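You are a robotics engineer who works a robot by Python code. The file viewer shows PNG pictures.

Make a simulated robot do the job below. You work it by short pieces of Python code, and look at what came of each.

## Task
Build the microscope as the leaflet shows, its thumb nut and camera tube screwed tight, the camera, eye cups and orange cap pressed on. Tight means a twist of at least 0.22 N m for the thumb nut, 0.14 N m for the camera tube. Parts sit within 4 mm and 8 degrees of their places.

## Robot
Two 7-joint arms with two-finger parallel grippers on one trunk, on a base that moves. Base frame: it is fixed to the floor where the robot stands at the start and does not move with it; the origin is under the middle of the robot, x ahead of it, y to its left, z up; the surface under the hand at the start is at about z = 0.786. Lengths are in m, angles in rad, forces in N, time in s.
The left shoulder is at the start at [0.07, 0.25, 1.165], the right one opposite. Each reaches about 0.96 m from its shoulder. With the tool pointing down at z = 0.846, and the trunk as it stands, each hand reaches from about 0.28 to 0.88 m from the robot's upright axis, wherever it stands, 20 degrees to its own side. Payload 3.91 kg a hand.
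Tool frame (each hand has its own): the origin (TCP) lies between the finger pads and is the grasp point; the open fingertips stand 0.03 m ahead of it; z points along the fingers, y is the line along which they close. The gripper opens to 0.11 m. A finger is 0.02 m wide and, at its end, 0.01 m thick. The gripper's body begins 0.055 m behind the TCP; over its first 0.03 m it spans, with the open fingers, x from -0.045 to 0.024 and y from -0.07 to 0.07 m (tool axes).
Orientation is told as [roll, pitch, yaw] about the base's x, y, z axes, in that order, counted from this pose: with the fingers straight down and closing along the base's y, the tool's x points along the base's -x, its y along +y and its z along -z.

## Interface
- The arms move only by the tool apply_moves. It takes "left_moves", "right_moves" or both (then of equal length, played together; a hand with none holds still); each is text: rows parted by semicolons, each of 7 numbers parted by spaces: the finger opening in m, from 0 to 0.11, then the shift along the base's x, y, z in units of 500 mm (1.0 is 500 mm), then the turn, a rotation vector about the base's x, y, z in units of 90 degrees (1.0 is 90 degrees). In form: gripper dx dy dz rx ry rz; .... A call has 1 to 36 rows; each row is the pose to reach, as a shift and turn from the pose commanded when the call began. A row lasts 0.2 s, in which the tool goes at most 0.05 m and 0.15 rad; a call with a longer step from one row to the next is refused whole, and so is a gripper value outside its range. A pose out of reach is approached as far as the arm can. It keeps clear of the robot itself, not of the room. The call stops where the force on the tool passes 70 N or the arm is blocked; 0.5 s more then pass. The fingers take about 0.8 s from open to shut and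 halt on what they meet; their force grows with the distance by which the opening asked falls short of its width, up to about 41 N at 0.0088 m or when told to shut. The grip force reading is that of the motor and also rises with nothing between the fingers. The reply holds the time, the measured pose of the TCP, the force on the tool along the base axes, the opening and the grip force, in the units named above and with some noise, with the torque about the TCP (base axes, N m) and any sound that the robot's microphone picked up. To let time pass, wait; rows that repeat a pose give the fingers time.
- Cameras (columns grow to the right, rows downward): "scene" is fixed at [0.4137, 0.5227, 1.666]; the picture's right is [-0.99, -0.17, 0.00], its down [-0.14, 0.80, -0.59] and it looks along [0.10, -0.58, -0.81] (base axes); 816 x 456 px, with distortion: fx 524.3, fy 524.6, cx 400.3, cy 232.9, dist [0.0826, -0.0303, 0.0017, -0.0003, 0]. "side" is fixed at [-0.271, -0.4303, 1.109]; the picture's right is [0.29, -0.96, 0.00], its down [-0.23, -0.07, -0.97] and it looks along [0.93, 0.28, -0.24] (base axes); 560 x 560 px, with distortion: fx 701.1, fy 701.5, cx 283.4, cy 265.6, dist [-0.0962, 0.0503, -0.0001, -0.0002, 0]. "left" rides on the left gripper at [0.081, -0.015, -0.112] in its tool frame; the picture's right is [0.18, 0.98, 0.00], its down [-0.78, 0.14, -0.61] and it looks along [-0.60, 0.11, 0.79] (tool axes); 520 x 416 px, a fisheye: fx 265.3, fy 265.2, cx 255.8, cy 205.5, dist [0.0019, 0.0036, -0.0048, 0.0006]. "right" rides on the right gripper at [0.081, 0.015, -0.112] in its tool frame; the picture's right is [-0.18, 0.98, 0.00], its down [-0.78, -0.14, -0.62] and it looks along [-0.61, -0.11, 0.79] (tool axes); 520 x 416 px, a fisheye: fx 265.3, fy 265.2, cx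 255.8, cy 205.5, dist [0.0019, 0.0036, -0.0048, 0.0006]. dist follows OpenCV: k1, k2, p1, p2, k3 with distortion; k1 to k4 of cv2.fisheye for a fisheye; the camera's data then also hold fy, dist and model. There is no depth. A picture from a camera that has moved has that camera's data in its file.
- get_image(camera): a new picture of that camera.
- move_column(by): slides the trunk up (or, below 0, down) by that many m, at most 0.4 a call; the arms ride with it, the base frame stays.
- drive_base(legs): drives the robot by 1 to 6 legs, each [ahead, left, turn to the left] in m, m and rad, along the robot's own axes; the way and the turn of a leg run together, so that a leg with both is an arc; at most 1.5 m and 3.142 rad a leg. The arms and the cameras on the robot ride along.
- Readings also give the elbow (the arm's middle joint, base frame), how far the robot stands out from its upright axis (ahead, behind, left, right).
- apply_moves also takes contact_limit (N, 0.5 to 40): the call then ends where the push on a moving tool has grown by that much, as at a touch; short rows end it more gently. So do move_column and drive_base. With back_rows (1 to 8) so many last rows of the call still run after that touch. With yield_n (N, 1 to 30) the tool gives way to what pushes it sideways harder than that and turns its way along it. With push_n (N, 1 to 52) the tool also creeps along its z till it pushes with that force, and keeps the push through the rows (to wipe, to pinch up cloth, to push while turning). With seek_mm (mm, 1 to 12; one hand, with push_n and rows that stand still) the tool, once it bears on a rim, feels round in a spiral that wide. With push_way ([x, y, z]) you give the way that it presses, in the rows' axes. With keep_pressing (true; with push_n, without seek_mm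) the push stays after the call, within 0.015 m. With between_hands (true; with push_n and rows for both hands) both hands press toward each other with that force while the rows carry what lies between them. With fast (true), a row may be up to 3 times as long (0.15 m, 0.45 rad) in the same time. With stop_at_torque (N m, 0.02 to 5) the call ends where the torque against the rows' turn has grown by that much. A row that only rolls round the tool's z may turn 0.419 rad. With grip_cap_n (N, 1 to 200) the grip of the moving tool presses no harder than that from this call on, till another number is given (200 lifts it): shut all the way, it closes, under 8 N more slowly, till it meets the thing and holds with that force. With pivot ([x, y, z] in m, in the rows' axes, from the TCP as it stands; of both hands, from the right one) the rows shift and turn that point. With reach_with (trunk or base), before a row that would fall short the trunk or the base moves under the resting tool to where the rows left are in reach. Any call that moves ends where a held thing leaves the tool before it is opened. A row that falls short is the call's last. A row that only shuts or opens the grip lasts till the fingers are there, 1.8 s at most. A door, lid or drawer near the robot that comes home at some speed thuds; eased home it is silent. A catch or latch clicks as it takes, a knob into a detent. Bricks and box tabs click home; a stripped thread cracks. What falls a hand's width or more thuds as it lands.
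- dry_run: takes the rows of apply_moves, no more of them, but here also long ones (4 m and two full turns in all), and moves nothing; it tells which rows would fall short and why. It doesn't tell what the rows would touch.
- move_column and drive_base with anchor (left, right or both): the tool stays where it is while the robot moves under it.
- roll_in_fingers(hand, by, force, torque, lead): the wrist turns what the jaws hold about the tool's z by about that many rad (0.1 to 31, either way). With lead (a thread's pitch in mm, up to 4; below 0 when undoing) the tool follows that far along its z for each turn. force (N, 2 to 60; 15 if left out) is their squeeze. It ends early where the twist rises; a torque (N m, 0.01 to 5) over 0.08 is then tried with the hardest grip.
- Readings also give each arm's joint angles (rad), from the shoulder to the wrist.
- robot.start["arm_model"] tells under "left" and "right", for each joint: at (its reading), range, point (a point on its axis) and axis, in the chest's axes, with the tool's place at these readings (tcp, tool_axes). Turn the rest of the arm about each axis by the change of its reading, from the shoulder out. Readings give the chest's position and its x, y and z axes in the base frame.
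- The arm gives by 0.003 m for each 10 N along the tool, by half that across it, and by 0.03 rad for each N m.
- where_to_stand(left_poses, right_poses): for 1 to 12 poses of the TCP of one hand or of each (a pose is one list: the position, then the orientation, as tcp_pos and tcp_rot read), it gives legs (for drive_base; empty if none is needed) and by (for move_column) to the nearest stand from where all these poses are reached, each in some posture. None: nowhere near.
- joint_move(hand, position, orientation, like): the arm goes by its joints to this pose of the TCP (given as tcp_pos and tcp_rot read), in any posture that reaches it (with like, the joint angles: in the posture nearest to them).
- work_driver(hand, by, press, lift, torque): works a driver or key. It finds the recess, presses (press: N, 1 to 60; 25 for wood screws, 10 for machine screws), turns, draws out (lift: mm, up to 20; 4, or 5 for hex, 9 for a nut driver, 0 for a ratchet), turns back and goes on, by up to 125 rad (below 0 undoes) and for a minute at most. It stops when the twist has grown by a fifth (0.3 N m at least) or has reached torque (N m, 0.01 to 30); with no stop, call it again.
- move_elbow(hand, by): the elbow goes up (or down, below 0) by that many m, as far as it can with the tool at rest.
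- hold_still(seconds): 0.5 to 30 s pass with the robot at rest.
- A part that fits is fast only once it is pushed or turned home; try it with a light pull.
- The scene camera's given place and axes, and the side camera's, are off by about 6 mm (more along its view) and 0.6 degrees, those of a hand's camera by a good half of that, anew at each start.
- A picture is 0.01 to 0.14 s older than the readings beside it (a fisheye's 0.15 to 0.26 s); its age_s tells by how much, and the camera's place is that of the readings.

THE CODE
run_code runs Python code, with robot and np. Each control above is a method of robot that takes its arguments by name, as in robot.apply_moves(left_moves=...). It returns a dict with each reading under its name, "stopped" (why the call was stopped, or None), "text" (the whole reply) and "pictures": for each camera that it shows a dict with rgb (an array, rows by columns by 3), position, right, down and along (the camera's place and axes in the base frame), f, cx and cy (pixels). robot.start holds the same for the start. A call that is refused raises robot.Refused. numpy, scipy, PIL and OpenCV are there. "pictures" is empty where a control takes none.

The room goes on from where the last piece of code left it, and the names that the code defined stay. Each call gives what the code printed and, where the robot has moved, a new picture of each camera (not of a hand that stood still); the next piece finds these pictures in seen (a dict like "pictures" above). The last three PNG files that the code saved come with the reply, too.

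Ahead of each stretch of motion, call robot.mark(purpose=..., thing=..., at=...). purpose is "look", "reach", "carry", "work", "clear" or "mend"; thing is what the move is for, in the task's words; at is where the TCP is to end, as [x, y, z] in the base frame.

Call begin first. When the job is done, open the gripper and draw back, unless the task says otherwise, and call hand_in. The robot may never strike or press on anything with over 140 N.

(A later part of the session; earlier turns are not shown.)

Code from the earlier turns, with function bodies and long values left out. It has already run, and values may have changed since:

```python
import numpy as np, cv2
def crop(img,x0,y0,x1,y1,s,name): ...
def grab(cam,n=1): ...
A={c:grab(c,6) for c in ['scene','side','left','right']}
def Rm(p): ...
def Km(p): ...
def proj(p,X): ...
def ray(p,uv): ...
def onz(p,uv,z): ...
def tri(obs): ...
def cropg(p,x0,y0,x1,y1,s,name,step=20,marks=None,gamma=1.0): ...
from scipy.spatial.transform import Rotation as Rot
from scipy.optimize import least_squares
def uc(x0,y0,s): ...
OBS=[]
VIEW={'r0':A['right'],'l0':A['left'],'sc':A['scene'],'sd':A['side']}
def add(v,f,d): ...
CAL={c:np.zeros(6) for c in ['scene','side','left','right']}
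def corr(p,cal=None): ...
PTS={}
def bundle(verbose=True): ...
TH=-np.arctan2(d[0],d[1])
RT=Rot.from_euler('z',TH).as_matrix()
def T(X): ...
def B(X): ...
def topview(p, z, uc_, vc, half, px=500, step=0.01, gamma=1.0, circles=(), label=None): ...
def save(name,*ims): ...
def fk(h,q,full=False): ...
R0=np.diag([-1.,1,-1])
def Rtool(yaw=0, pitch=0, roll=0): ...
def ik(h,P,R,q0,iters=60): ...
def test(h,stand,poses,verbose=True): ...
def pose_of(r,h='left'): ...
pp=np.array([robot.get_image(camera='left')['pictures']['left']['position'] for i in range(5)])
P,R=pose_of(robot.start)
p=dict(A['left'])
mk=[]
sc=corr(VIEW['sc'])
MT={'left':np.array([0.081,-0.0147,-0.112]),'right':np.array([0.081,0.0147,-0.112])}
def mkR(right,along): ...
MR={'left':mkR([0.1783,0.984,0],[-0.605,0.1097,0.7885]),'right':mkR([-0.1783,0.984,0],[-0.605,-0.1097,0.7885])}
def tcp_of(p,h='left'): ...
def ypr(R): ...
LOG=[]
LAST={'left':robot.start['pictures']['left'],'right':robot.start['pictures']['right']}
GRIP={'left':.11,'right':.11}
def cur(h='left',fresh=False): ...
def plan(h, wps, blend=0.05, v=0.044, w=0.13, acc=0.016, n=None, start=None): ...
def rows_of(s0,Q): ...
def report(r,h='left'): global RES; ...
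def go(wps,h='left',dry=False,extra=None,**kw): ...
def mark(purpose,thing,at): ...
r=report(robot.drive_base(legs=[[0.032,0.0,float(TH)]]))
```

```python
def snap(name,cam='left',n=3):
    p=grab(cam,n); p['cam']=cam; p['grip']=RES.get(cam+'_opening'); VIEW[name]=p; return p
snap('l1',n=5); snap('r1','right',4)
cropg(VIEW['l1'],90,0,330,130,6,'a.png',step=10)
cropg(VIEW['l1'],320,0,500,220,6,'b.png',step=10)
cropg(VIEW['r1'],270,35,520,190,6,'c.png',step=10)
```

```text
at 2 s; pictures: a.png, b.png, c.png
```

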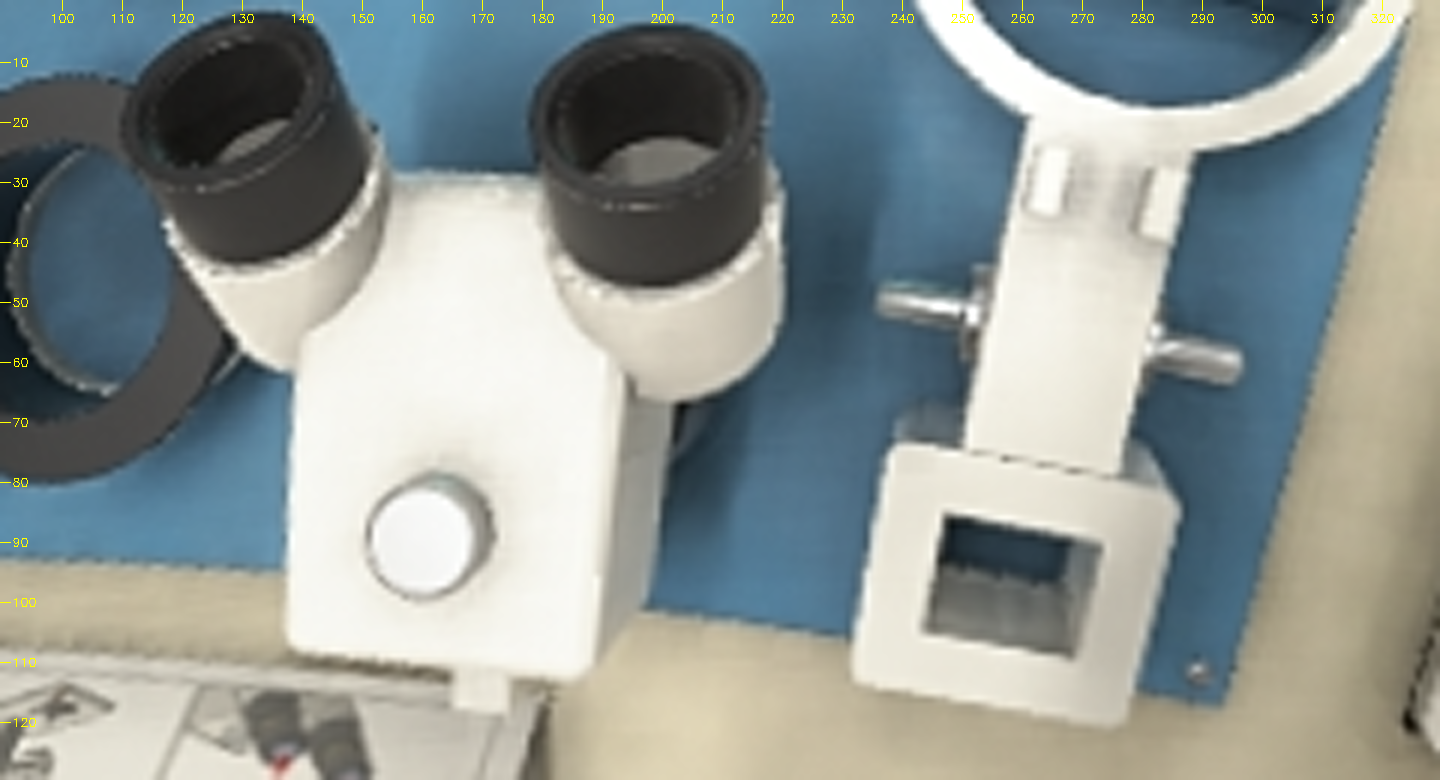

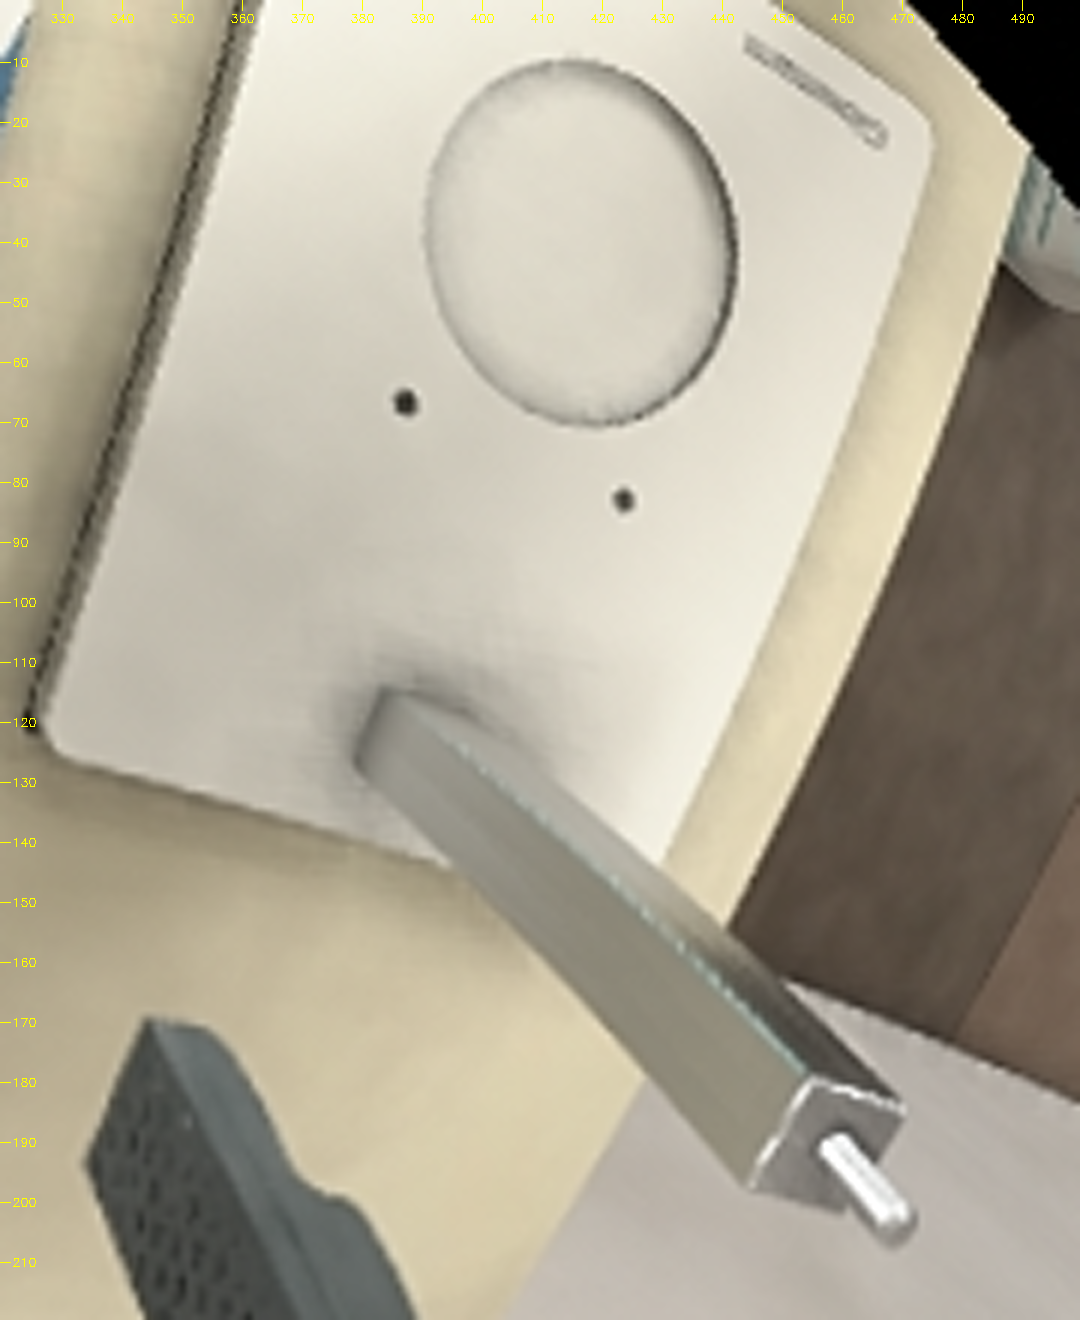

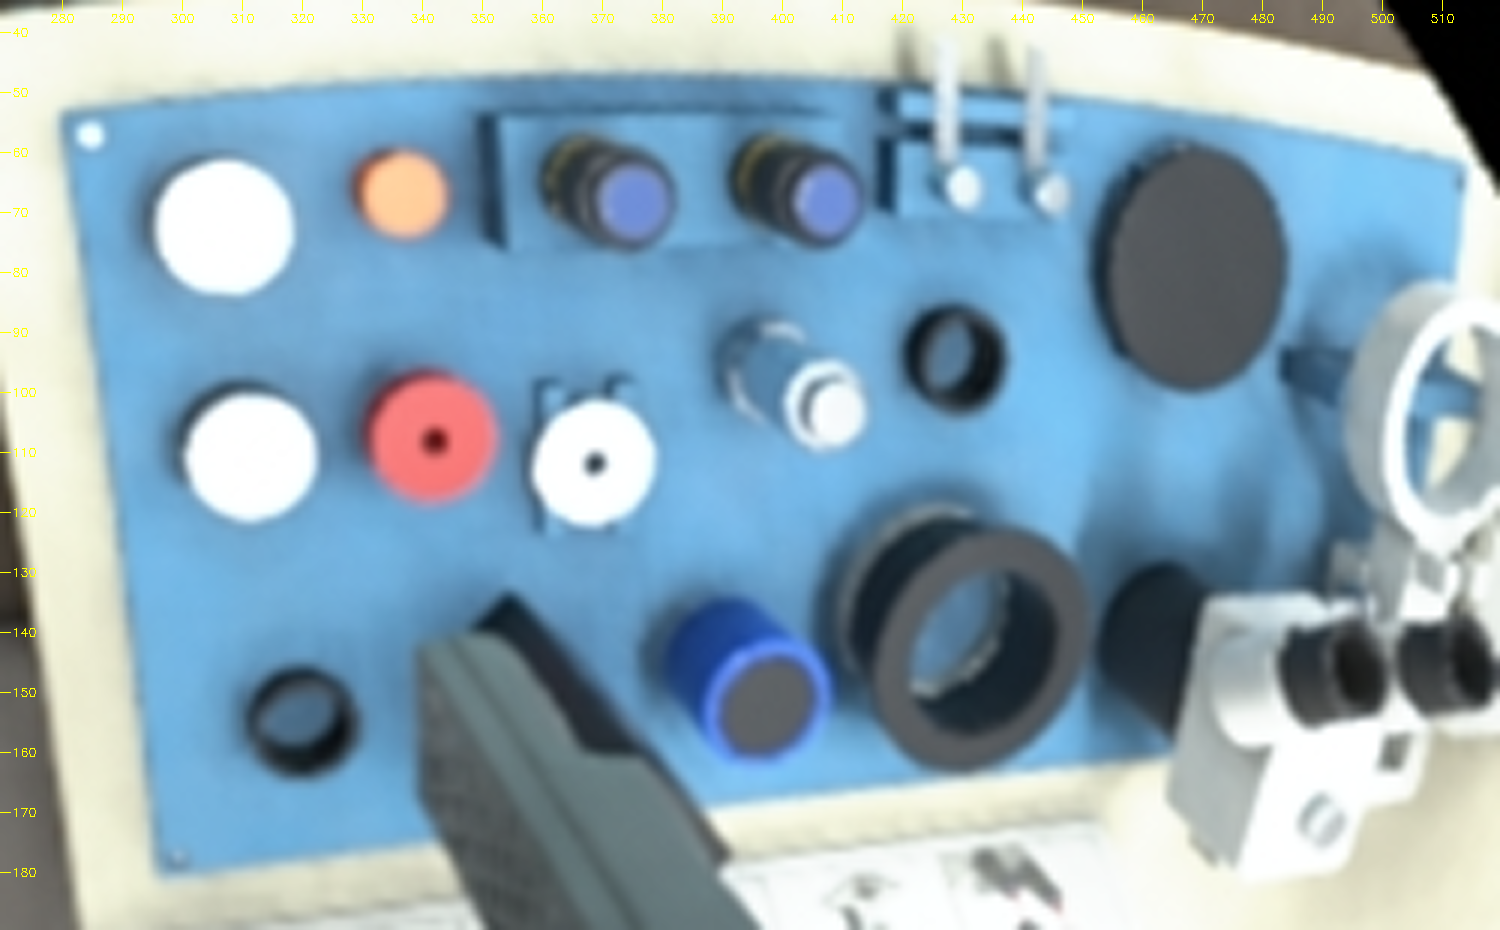

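```python
add('l0',uc(0,0,4),dict(sD=(499,619),bFR=(306,543),bFL=(374,572),bBL=(363,625),bBR=(297,592)))
add('l1',uc(90,0,6),dict(sD=(1199,672),bFR=(946,513),bFL=(1103,543),bBL=(1076,660),bBR=(922,632),port=(423,541)))
add('l1',uc(320,0,6),dict(h1=(405,402),h2=(624,499),stud=(897,1227)))
add('r1',uc(270,35,6),dict(sA=(90,135),sB=(179,858),sC=(1458,180),knob1=(225,228),knob2=(252,458),orange=(405,194),nut=(434,440),washer=(595,463),ep1=(634,200),ep2=(827,200),tube=(834,412),clip1=(963,188),clip2=(1052,193),cam=(767,704),cup1=(302,723),plate=(1196,270)))
bundle(False)
for n,X in PTS.items(): print(n,T(X),[(v,tuple(np.round(proj(corr(VIEW[v]),X)[0]-u,1))) for v,m,u in OBS if m==n and v in('l0','l1')])
go([[0.50,0.05,1.0,-45,0,0,.07],[0.4593,-0.1073,0.93,-90,0,0,.045],[0.4593,-0.1073,0.865,-90,0,0,.045]],dry=True)
```

```text
scene [ 1.7 -3.4  3.6] [-0.2   0.17  0.27]
side [-6.2  6.   6.1] [-0.13  0.1  -0.04]
left [1.4 0.8 5. ] [-0.16  0.35 -0.37]
right [ 4.4  0.6 -5.8] [ 0.34 -0.26  0.34]
cam [0.6182 0.0047 0.8297] []
clip1 [0.4564 0.077  0.8114] []
clip2 [0.4565 0.113  0.8113] []
cup1 [ 0.6223 -0.1437  0.8008] []
cup2 [0.5159 0.0877 0.8   ] []
ep1 [ 0.4563 -0.0495  0.8391] []
ep2 [0.456  0.0099 0.8397] []
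h1 [0.5727 0.4686 0.7968] [('l0', (-0.0, 0.2)), ('l1', (0.5, -0.2))]
h2 [0.5728 0.5359 0.7972] [('l0', (-0.2, 0.3)), ('l1', (0.3, 0.2))]
knob1 [ 0.4622 -0.1546  0.8022] []
knob2 [ 0.5308 -0.154   0.8026] []
nut [ 0.5306 -0.0992  0.8047] []
orange [ 0.4578 -0.1018  0.7979] []
peg [0.4551 0.4324 0.8054] [('l0', (-0.2, -0.0))]
plate [0.4812 0.1938 0.7974] []
port [0.6428 0.2051 0.9022] [('l0', (-0.1, 0.2)), ('l1', (0.1, -1.9))]
sA [ 0.4335 -0.1855  0.7833] []
sB [ 0.6758 -0.1866  0.7836] []
sC [0.4352 0.3554 0.7859] [('l0', (0.8, -0.0))]
sleeve [ 0.6184 -0.0689  0.9026] []
stud [0.6511 0.5015 0.9976] [('l1', (-0.8, -0.0))]
tube [0.5183 0.0157 0.8388] []
washer [ 0.5456 -0.0443  0.7951] []
bBL [0.6654 0.3187 0.8433] [('l0', (0.1, 0.4)), ('l1', (-0.1, -0.2))]
bBR [0.6657 0.2879 0.8431] [('l0', (0.1, 0.6)), ('l1', (-0.2, -0.3))]
bFL [0.6408 0.3186 0.8439] [('l0', (0.1, 0.1)), ('l1', (-0.1, -0.1))]
bFR [0.641  0.2884 0.8451] [('l0', (-0.1, -0.3)), ('l1', (0.1, 0.2))]
sD [0.6798 0.3548 0.7833] [('l0', (0.1, 0.2)), ('l1', (-0.1, -0.1))]
16 rows; every row is in reach
at 2 s; pictures: scene, side
```

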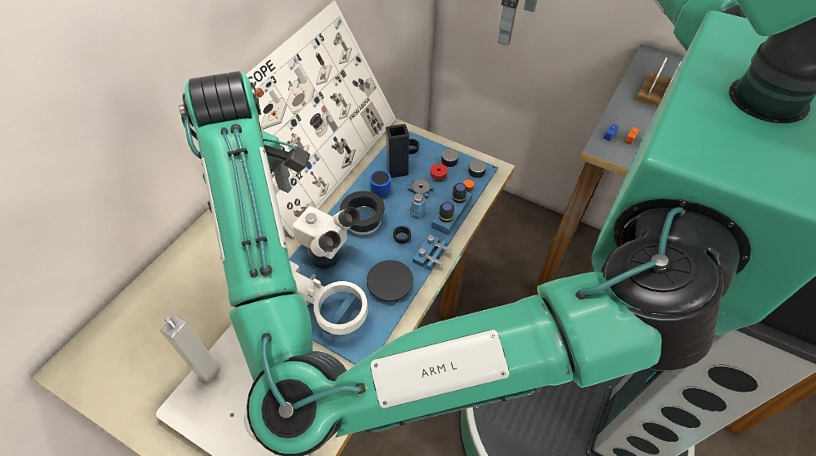

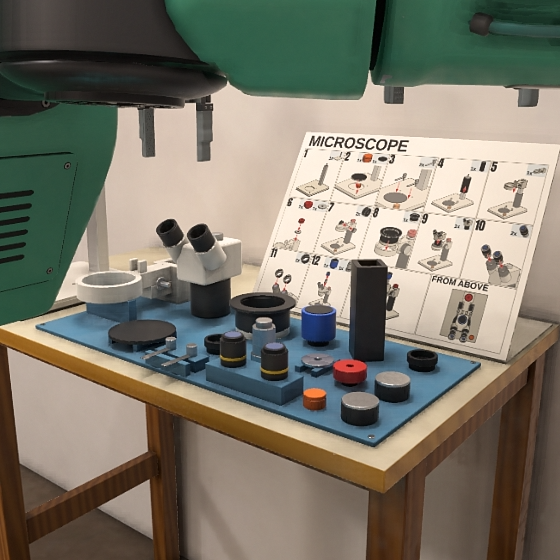

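```python
cur('left',True); cur('right',True)
s0,Q=plan('left',[[0.50,0.05,1.0,-45,0,0,.07],[0.4585,-0.104,0.93,-90,0,0,.05],[0.4585,-0.104,0.87,-90,0,0,.05]],blend=0.08)
s1,Q1=plan('right',[[0.41,-0.41,1.13,0,0,0,.11]],n=10)
Q1=np.vstack([Q1]+[Q1[-1]]*(len(Q)-len(Q1)))
mark('reach','orange cap',Q[-1])
r=report(robot.apply_moves(left_moves=rows_of(s0,Q),right_moves=rows_of(s1,Q1))); GRIP['left']=Q[-1,6]
print(cur('right'),T(r['right_elbow']))
p=snap('l2'); print(cur('left',True))
cropg(p,60,0,460,270,3.5,'a.png')
```

```text
t 5.8 stop: None | pos [ 455.5 -105.4  868.8] ypr [-89.93  -0.05  -0.04] F [-0.6  1.2 -0.4] M [-0.03  0.02 -0.03] open 0.0497 0.0 
   q [1.3, 0.059, -1.592, 1.782, 1.295, -1.59, 0.141] elbow [0.48 0.26 1.06] chest [0.034 0.004 1.165]
   > left joints allow a turn about the tool's z of: [3.142, -2.967]
   > right joints allow a turn about the tool's z of: [2.094, -3.665]
[ 0.4652 -0.2435  1.1288  0.5989 -0.0537 -0.0865] [ 0.1568 -0.6398  1.1765]
[  0.4555  -0.1054   0.8688 -89.9296  -0.0482  -0.0382]
at 6 s; pictures: scene, right, left, side, a.png
```

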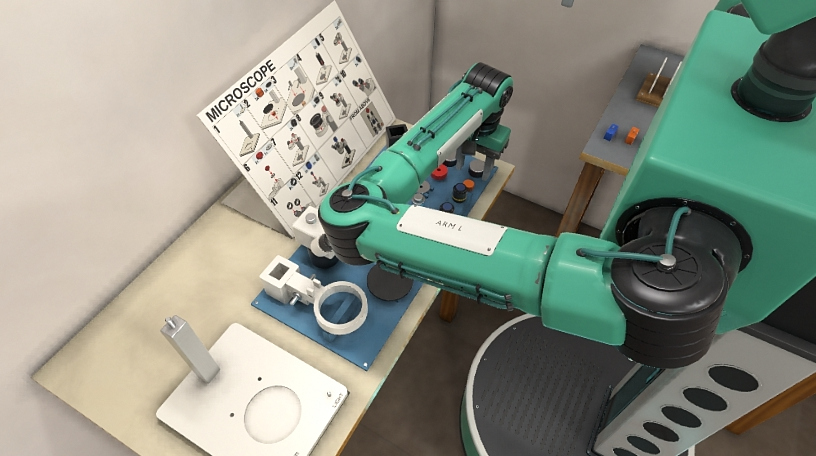

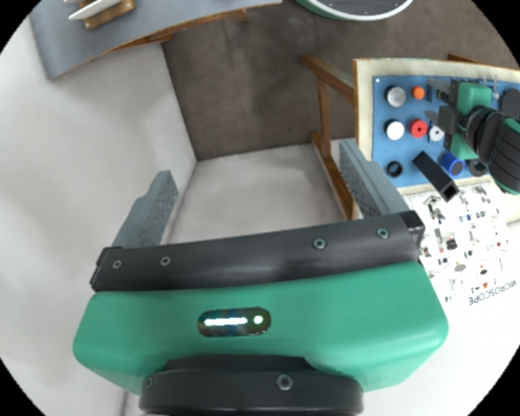

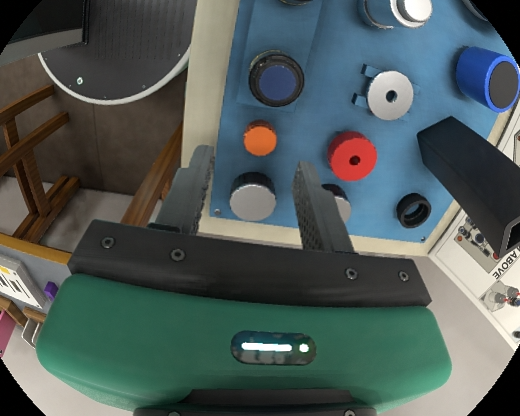

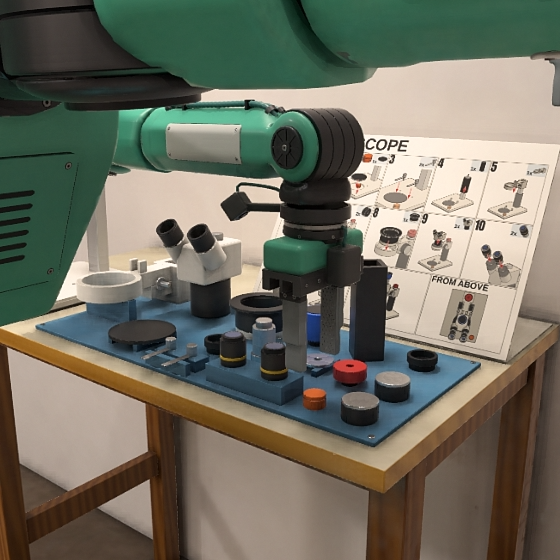

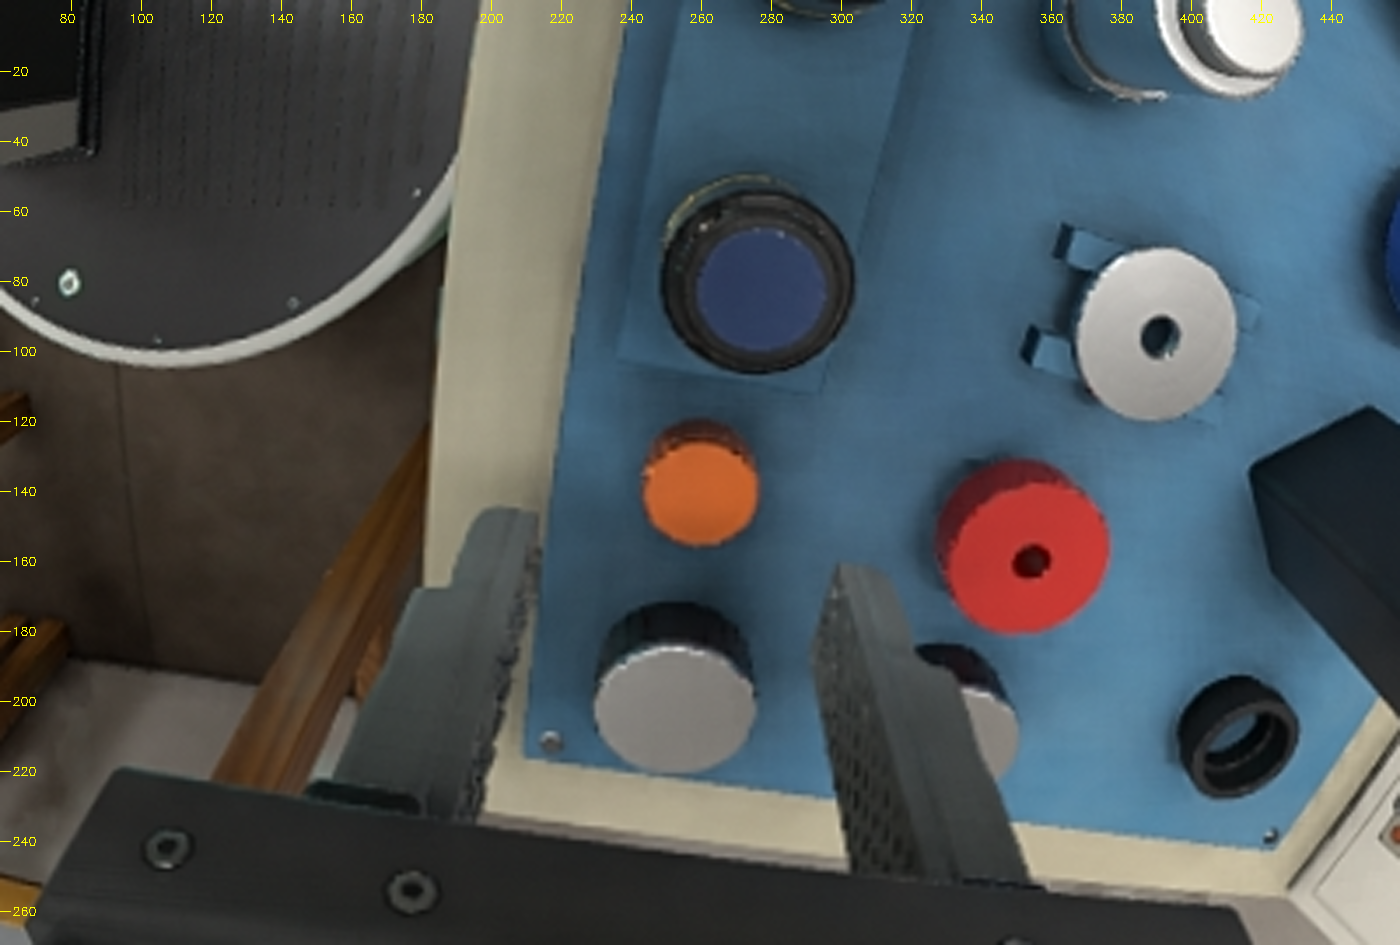

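```python
snap('sc2','scene',4); snap('sd2','side',3)
save('a.png',cropg(VIEW['l2'],190,135,230,205,10,None,10,gamma=.7),cropg(VIEW['l2'],280,145,325,215,10,None,10,gamma=.7),cropg(VIEW['l1'],135,125,175,195,10,None,10,gamma=.7),cropg(VIEW['l1'],325,155,365,225,10,None,10,gamma=.7))
cropg(VIEW['sc2'],150,240,380,456,6,'b.png',10)
cropg(VIEW['sd2'],250,200,390,390,6,'c.png',10,gamma=.8)
```

```text
at 6 s; pictures: a.png, b.png, c.png
```

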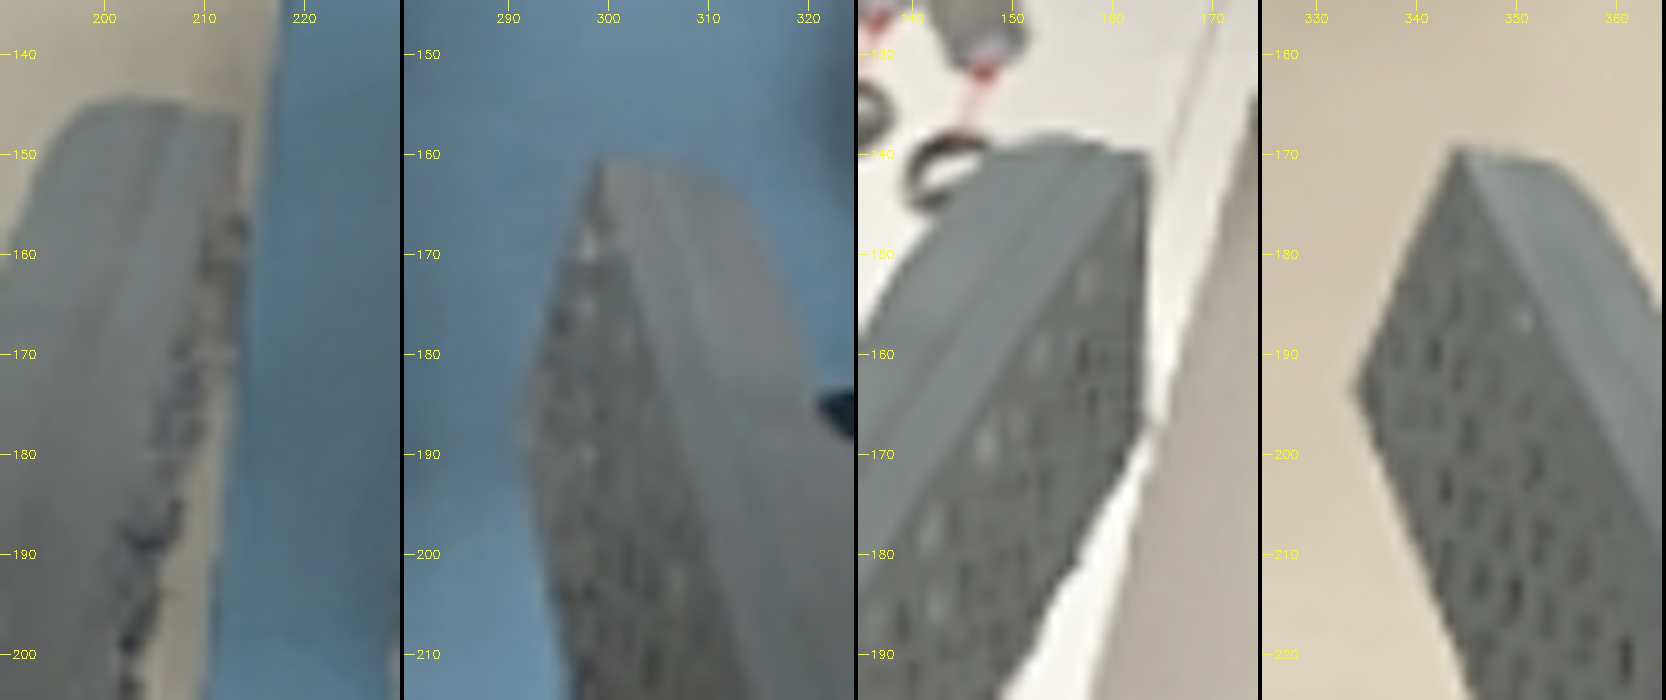

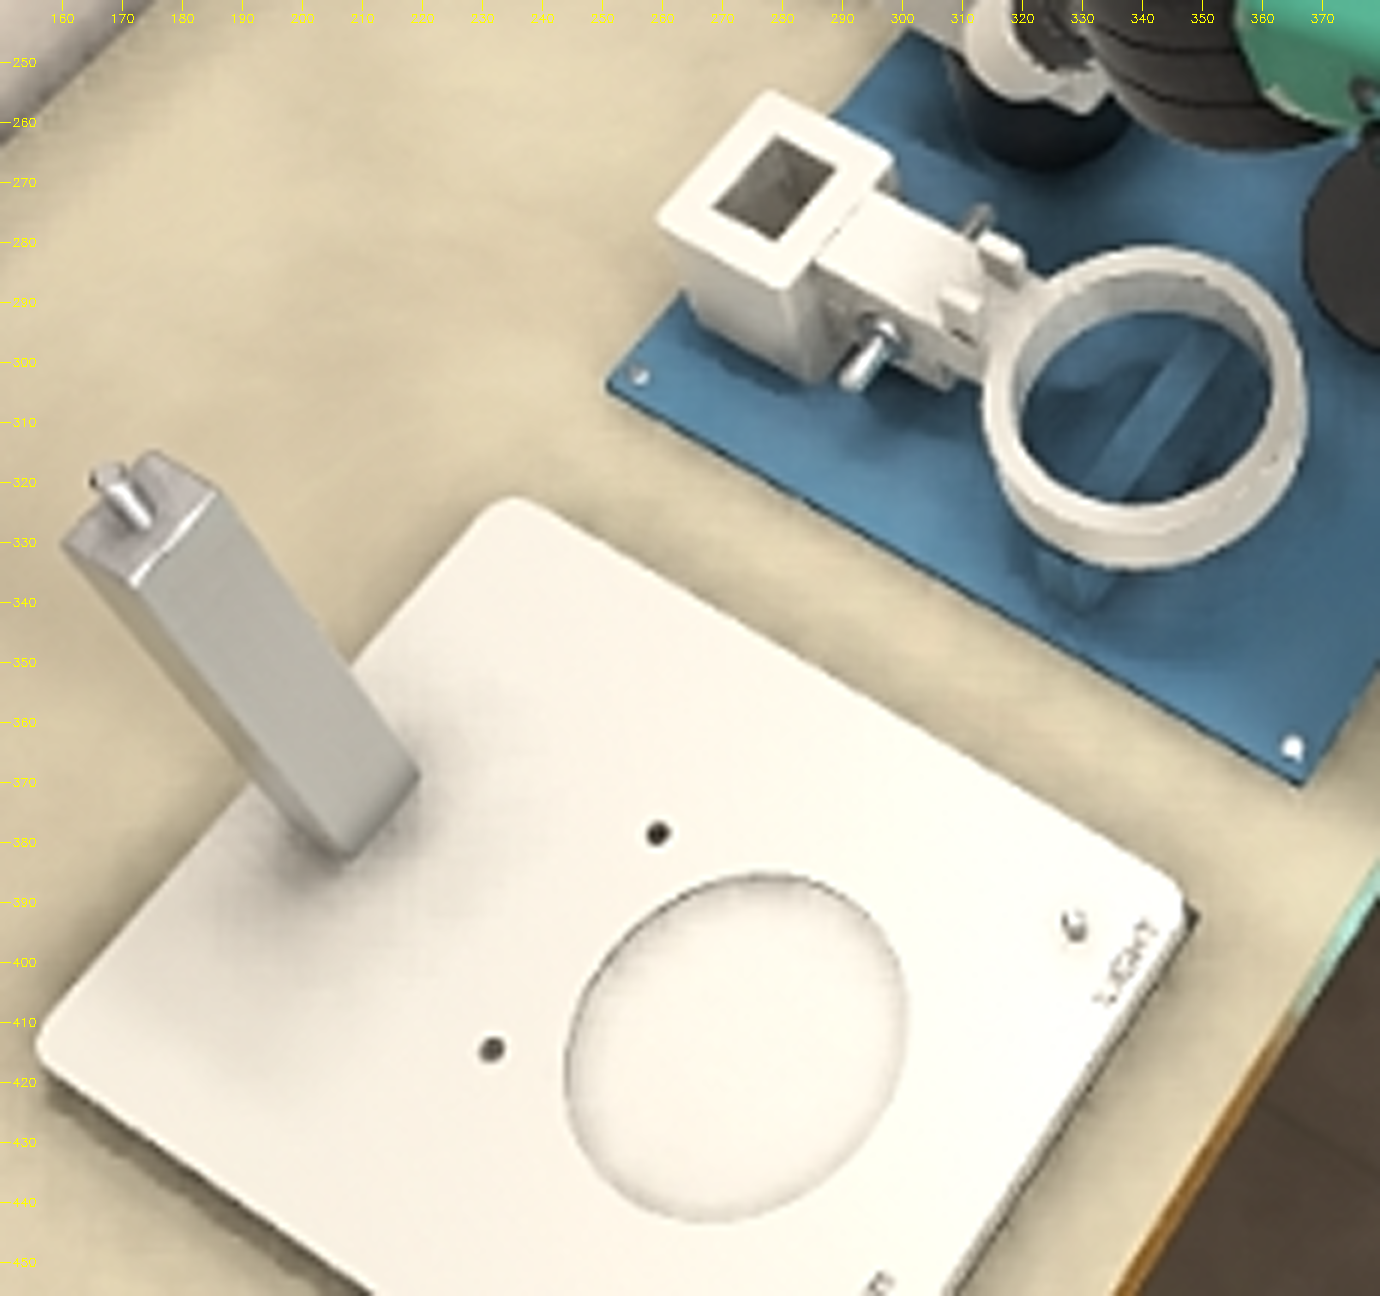

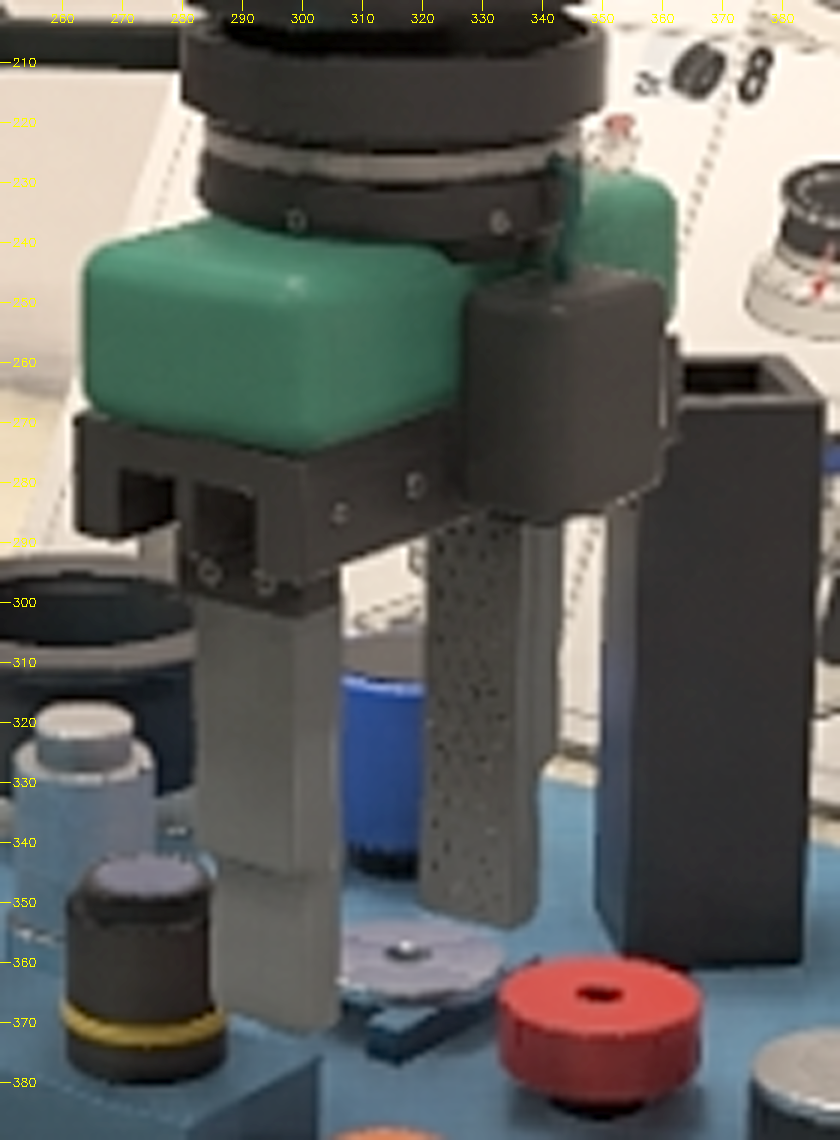

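```python
add('l2',uc(60,0,3.5),dict(sA=(551,741),sB=(1271,835),knob1=(675,708),orange=(700,493),nut=(1031,561),washer=(1160,337),ep1=(761,289)))
add('sc',uc(150,240,6),dict(sD=(638,374),h1=(657,833),peg=(1073,921),bBR=(778,134),bFR=(838,169),bFL=(775,242),bBL=(713,206)))
OBS[:]=[o for o in OBS if not(o[0]=='r0' and o[1]=='peg') and not(o[1]=='port' and o[0] in('l0','sd'))]
FOBS=[('l2','l2',1,-1,(213.3,146.0)),('l2','l2',1,1,(299.1,160.2)),('l2','l2',-1,1,(290.6,186.0)),('l1','l1',1,-1,(163.5,139.8)),('l1','l1',-1,-1,(163.7,167.7)),('l1','l1',1,1,(344.0,168.9)),('l1','l1',-1,1,(333.3,193.3)),
 ('sd','l2',1,1,(319.75,350.9)),('sd','l2',-1,1,(335.2,354.2)),('sd','l2',-1,-1,(306.1,370.0))]
FING=np.array([0.01,0.0,0.03,0.0]); DV={}
def bundle(show=(),sig=(0.0004,0.001)):
    global FING
    names=sorted({n for v,n,u in OBS if sum(1 for o in OBS if o[1]==n)>1})
    X0=[tri([(corr(VIEW[v]),u) for v,m,u in OBS if m==n])[0] for n in names]
    cams=list(CAL); vs=[v for v in VIEW if any(o[0]==v for o in OBS)]; hv=[v for v in vs if VIEW[v]['cam'] in('left','right')]
    ob={v:[(names.index(n),u) for vv,n,u in OBS if vv==v and n in names] for v in vs}
    TP={f[1]:tcp_of(VIEW[f[1]]) for f in FOBS}; n0=28+6*len(hv)
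    def res(x):
        cal={c:x[6*i:6*i+6] for i,c in enumerate(cams)}; F=x[24:28]; dv={v:x[28+6*i:34+6*i] for i,v in enumerate(hv)}; X=x[n0:].reshape(-1,3); r=[]
        for v in vs:
            o=ob[v]
            if o: r.append(((proj(corr(VIEW[v],cal[VIEW[v]['cam']]+dv.get(v,0)),X[[a for a,b in o]])-np.array([b for a,b in o]))/0.3).ravel())
        for v,l,sx,sy,u in FOBS:
            P,R=TP[l]; r.append((proj(corr(VIEW[v],cal[VIEW[v]['cam']]),B(P+R@[sx*F[0],sy*(VIEW[l]['grip']/2+F[1]),F[2]]))[0]-u)/0.4)
        r.append((F-[.01,0,.03,0])/[.001,.0007,.001,.001])
        for v in hv: r.append(dv[v]/np.repeat(sig,3)/(5 if v in('l0','r0') else 1))
        for c in cams:
            s=1 if c in('scene','side') else 0.55
            r.append(cal[c]/(s*np.array([.004,.004,.007,.006,.006,.006])))
        return np.concatenate(r)
    s=least_squares(res,np.r_[np.concatenate([CAL[c] for c in cams]),FING,np.concatenate([DV.get(v,np.zeros(6)) for v in hv]),np.ravel(X0)],loss='soft_l1',x_scale=1e-3,max_nfev=30)
    for i,c in enumerate(cams): CAL[c]=s.x[6*i:6*i+6]; print(c,np.round(CAL[c][:3]*1000,1),np.round(np.degrees(CAL[c][3:]),2))
    FING=s.x[24:28]; print('fing',FING*1000,'cost',s.cost)
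    for i,v in enumerate(hv): DV[v]=s.x[28+6*i:34+6*i]; print(' ',v,np.round(DV[v][:3]*1000,1),np.round(np.degrees(DV[v][3:]),2))
    for n,X in zip(names,s.x[n0:].reshape(-1,3)):
        PTS[n]=X
        if show=='all' or n in show: print(n,np.round(T(X)*1000,1),[(v,tuple(np.round(proj(corr(VIEW[v],CAL[VIEW[v]['cam']]+DV.get(v,0)),X)[0]-u,1))) for v,m,u in OBS if m==n and v[0]=='l'])
    print([tuple(np.round(proj(corr(VIEW[v]),B(TP[l][0]+TP[l][1]@[sx*FING[0],sy*(VIEW[l]['grip']/2+FING[1]),FING[2]]))[0]-u,1)) for v,l,sx,sy,u in FOBS])
bundle('all')
print([np.round((T(r['left_tcp_pos'])-tcp_of(r['pictures']['left'])[0])*1000,1) for r in LOG if 'left' in r['pictures']])
```

```text
scene [ 3.1 -3.6 -0.7] [-0.06  0.09  0.03]
side [-1.   2.5  2.3] [-0.19 -0.09 -0.2 ]
left [0.2 0.5 3.1] [-0.16  0.37 -0.01]
right [ 0.9  3.4 -7.8] [ 0.07 -0.03  0.13]
fing [ 9.7237  1.0062 30.3355 -0.    ] cost 41.57923668561115
  r0 [ 2.8 -0.3 -1.1] [ 0.16 -0.32 -0.16]
  l0 [ 0.5  1.  -0.8] [-0.14  0.03 -0.1 ]
  l1 [-0.1 -0.1  0.1] [ 0.01 -0.01  0.02]
  r1 [-0.   0.1  0. ] [0.   0.01 0.02]
  l2 [ 0.1  0.1 -0. ] [-0.02  0.03 -0.02]
bBL [663.7 317.9 846.1] [('l0', (-0.1, 0.2)), ('l1', (-0.1, -0.2))]
bBR [663.7 287.2 845.7] [('l0', (-0.0, 0.2)), ('l1', (-0.1, -0.4))]
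bFL [639.4 318.1 846.4] [('l0', (-0.0, -0.0)), ('l1', (0.0, 0.1))]
bFR [639.3 287.8 846.9] [('l0', (-0.0, -0.8)), ('l1', (0.1, 0.2))]
cam [620.3   3.3 832.1] []
clip1 [457.4  75.  813.5] []
clip2 [457.4 111.1 813.3] []
cup1 [ 625.1 -145.8  803.3] []
cup2 [517.1  85.9 801.7] []
ep1 [457.9 -51.8 841.5] [('l2', (-0.0, 0.0))]
ep2 [457.2   7.7 842. ] []
h1 [572.6 468.5 798.2] [('l0', (0.0, 0.1)), ('l1', (0.2, 0.0))]
h2 [572.7 536.2 798.4] [('l0', (0.1, -0.1)), ('l1', (0.0, 0.1))]
knob1 [ 464.1 -157.5  804.8] [('l2', (0.1, 0.1))]
knob2 [ 533.2 -156.6  805.2] []
nut [ 532.8 -101.6  807.2] [('l2', (0.0, -0.0))]
orange [ 459.7 -104.3  800.3] [('l2', (0.0, 0.1))]
peg [454.8 432.7 807. ] [('l0', (-0.2, 0.1))]
plate [481.8 192.4 799.1] []
port [642.8 204.6 903.6] [('l1', (0.0, 0.0))]
sA [ 435.5 -188.6  785.8] [('l2', (0.1, -0.0))]
sB [ 679.6 -188.5  785.8] [('l2', (0.0, 0.2))]
sC [434.8 354.6 787.2] [('l0', (0.1, -0.0))]
sD [678.6 354.3 785.6] [('l0', (0.1, 0.0)), ('l1', (0.0, 0.1))]
sleeve [620.5 -70.5 905.4] []
stud [651.1 502.3 998.9] [('l1', (-0.2, -0.0))]
tube [519.8  13.9 841.1] []
washer [547.7 -46.7 797.6] [('l2', (-0.1, -0.3))]
[(-0.1, 0.1), (-0.2, -0.2), (0.2, 0.2), (0.2, -0.0), (-0.1, -0.0), (-0.2, -0.1), (0.3, 0.1), (0.1, -0.1), (-0.2, 0.6), (0.2, -0.4)]
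[]
at 6 s; pictures: none, as the robot has not moved
```

```python
tg=[0.4597,-0.1043,0.819,-90,0,0,.04]
mark('reach','orange cap',tg)
go([[0.4597,-0.1043,0.845,-90,0,0,.045],tg],extra=[0.0])
p=snap('l3')
cropg(p,190,110,330,230,7,'a.png',10)
```

```text
t 7.3 stop: None | pos [ 460.6 -104.1  821.4] ypr [-89.84   0.32   0.1 ] F [0.9 0.  0.4] M [-0.02 -0.01  0.  ] open 0.0228 40.8 
   q [1.248, 0.066, -1.658, 1.731, 1.23, -1.515, 0.108] elbow [0.48 0.27 1.04] chest [0.035 0.004 1.167]
   > left joints allow a turn about the tool's z of: [3.142, -3.142]
at 7 s; pictures: scene, left, side, a.png
```

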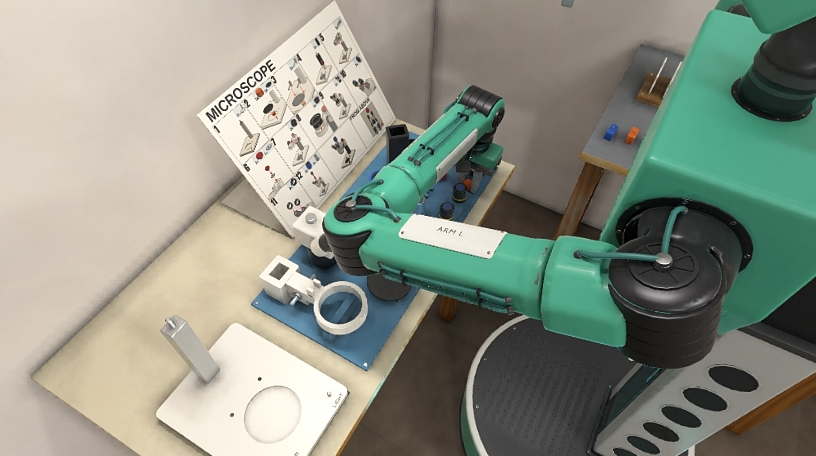

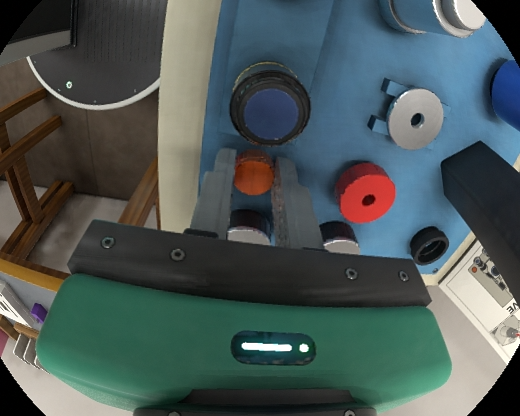

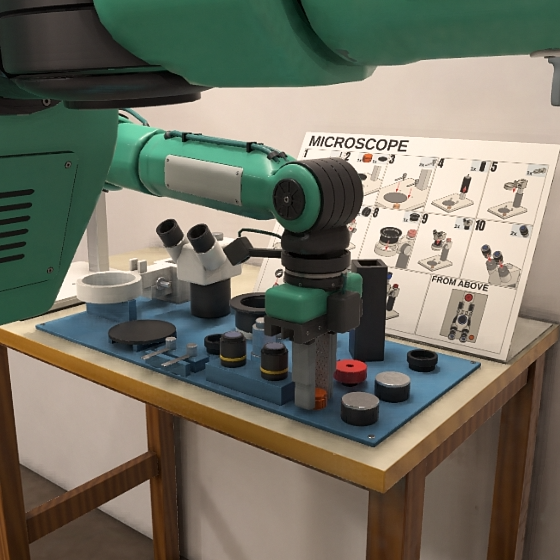

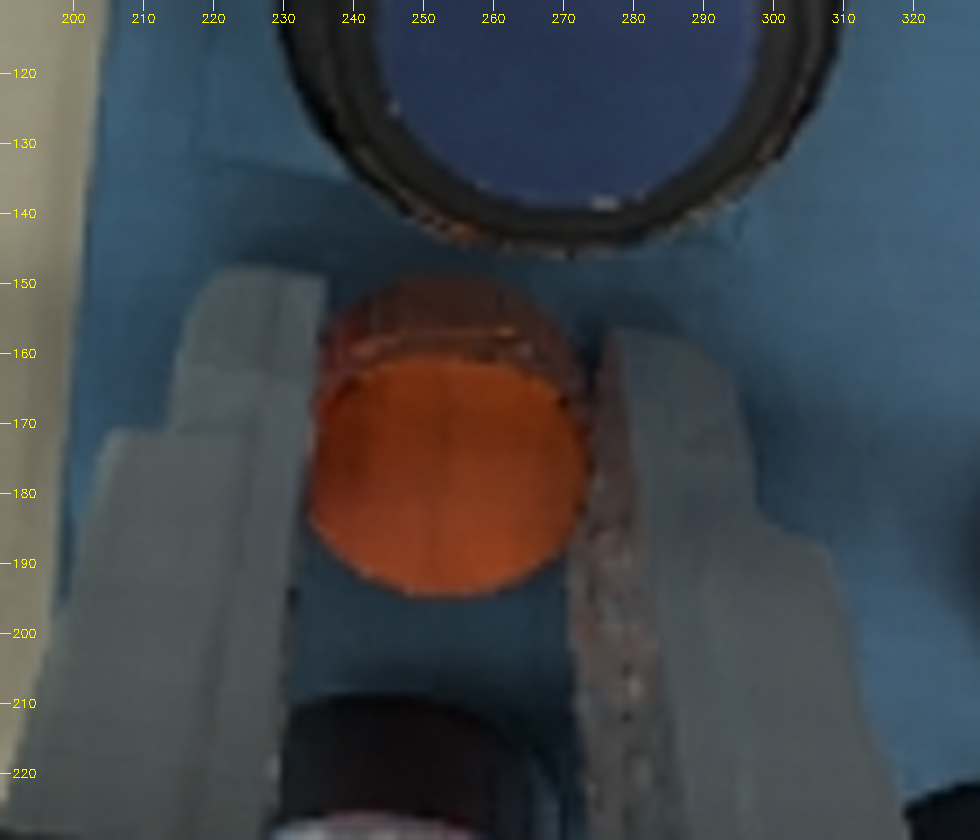

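```python
from scipy.ndimage import map_coordinates, gaussian_filter
def edges(p,X,N,rng=2.5,chan=None,pol=0,sm=0.6):
    # X: 3D points (bench), N: outward 3D normals. returns found px, px normals, strength
    q=corr(p); uv=proj(q,B(X)); 
    img=p['rgb'].astype(float); img=np.dstack([gaussian_filter(img[...,k],sm) for k in range(3)])
    n=proj(q,B(X+N*1e-4))-uv
    t=np.gradient(uv,axis=0); t/=np.linalg.norm(t,axis=1)[:,None]+1e-12
    n2=np.c_[-t[:,1],t[:,0]]; n2*=np.sign((n2*n).sum(1))[:,None]
    s=np.arange(-rng,rng+.01,.1); S=uv[:,None,:]+s[None,:,None]*n2[:,None,:]
    I=np.dstack([map_coordinates(img[...,k],[S[...,1],S[...,0]],order=3,mode='nearest') for k in range(3)])
    G=np.gradient(I,axis=1)*10
    g=np.linalg.norm(G,axis=2) if pol==0 else pol*(G@(np.ones(3)/1.7 if chan is None else np.array(chan)))
    k=g.argmax(1); ok=(k>0)&(k<len(s)-1)&(uv[:,0]>3)&(uv[:,1]>3)&(uv[:,0]<img.shape[1]-4)&(uv[:,1]<img.shape[0]-4)
    return uv+s[k][:,None]*n2,n2,g.max(1)*ok
def circ(c,r,ax=(0,0,1),a0=0,a1=360,n=60):
    ax=np.array(ax,float); ax/=np.linalg.norm(ax); e1=np.array([1.,0,0])-ax*ax[0]; e1/=np.linalg.norm(e1); e2=np.cross(ax,e1)
    a=np.radians(np.linspace(a0,a1,n)); N=np.outer(np.cos(a),e1)+np.outer(np.sin(a),e2)
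    return np.array(c)+r*N,N
def fitc(views,c,r,ax=(0,0,1),arcs=((0,360),),free='uvr',rng=2.5,thr=4,show=None,s=8,gamma=.7,**kw):
    x=np.r_[c,r].astype(float); idx=['uvzr'.index(k) for k in free]
    vs=[(VIEW[v],arcs) if isinstance(v,str) else (VIEW[v[0]],v[1]) for v in views]
    for it in range(4):
        E=[(p,a,)+edges(p,*circ(x[:3],x[3],ax,*a,n=max(6,int((a[1]-a[0])/5))),rng=rng if it<2 else min(rng,1.5),**kw) for p,ar in vs for a in ar]
        def res(y):
            z=x.copy(); z[idx]=y
            return np.concatenate([(((proj(corr(p),B(circ(z[:3],z[3],ax,*a,n=len(g))[0]))-e)*n).sum(1))[g>thr] for p,a,e,n,g in E])
        o=least_squares(res,x[idx],loss='cauchy',f_scale=.3,x_scale=1e-3); x[idx]=o.x
    print('circle',np.round(x*1000,2),'n',len(o.fun),'med res %.2f'%np.median(np.abs(o.fun)))
    if show:
        ims=[]
        for p,ar in vs:
            uv=proj(corr(p),B(circ(x[:3],x[3],ax,n=40)[0])); lo=(uv.min(0)-10).astype(int); hi=(uv.max(0)+11).astype(int)
            ims.append(cropg(p,*lo,*hi,min(s,600/(hi-lo).max()),None,10,marks=[uv],gamma=gamma))
        save(show,*ims)
    return x
def totool(X,v): P,R=tcp_of(VIEW[v]); return (np.array(X[:3])-P)@R
x=fitc(['l3'],[.4597,-.1043,.8003],.012,show='a.png'); CAPT=totool(x,'l3'); print(CAPT*1000)
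fitc(['l2'],[.4597,-.1043,.8003],.012)
tg=[0.4548,0.4327,0.885,-90,0,0]
mark('carry','orange cap',[0.4548,0.4327,0.834])
go([[0.4600,-0.1043,0.93,-90,0,0],[0.452,0.40,0.93,-90,0,0],tg],blend=0.05)
p=snap('l4',n=4)
cropg(p,200,90,320,210,8,'b.png',10)
```

```text
circle [ 460.22 -105.25  800.3    13.  ] n 55 med res 0.37
[-1.0239 -0.3953 21.0833]
circle [ 459.69 -104.59  800.3    11.73] n 70 med res 0.11
t 11.7 stop: None | pos [455.6 433.8 883.8] ypr [-89.91  -0.05  -0.18] F [-0.2  0.3  0.8] M [0.03 0.01 0.01] open 0.0228 41.2 
   q [1.248, 1.442, -1.485, 2.138, 1.407, -1.398, -0.873] elbow [0.16 0.65 1.14] chest [0.034 0.006 1.161]
   > left joints allow a turn about the tool's z of: [2.094, -3.84]
at 12 s; pictures: scene, left, side, a.png, b.png
```

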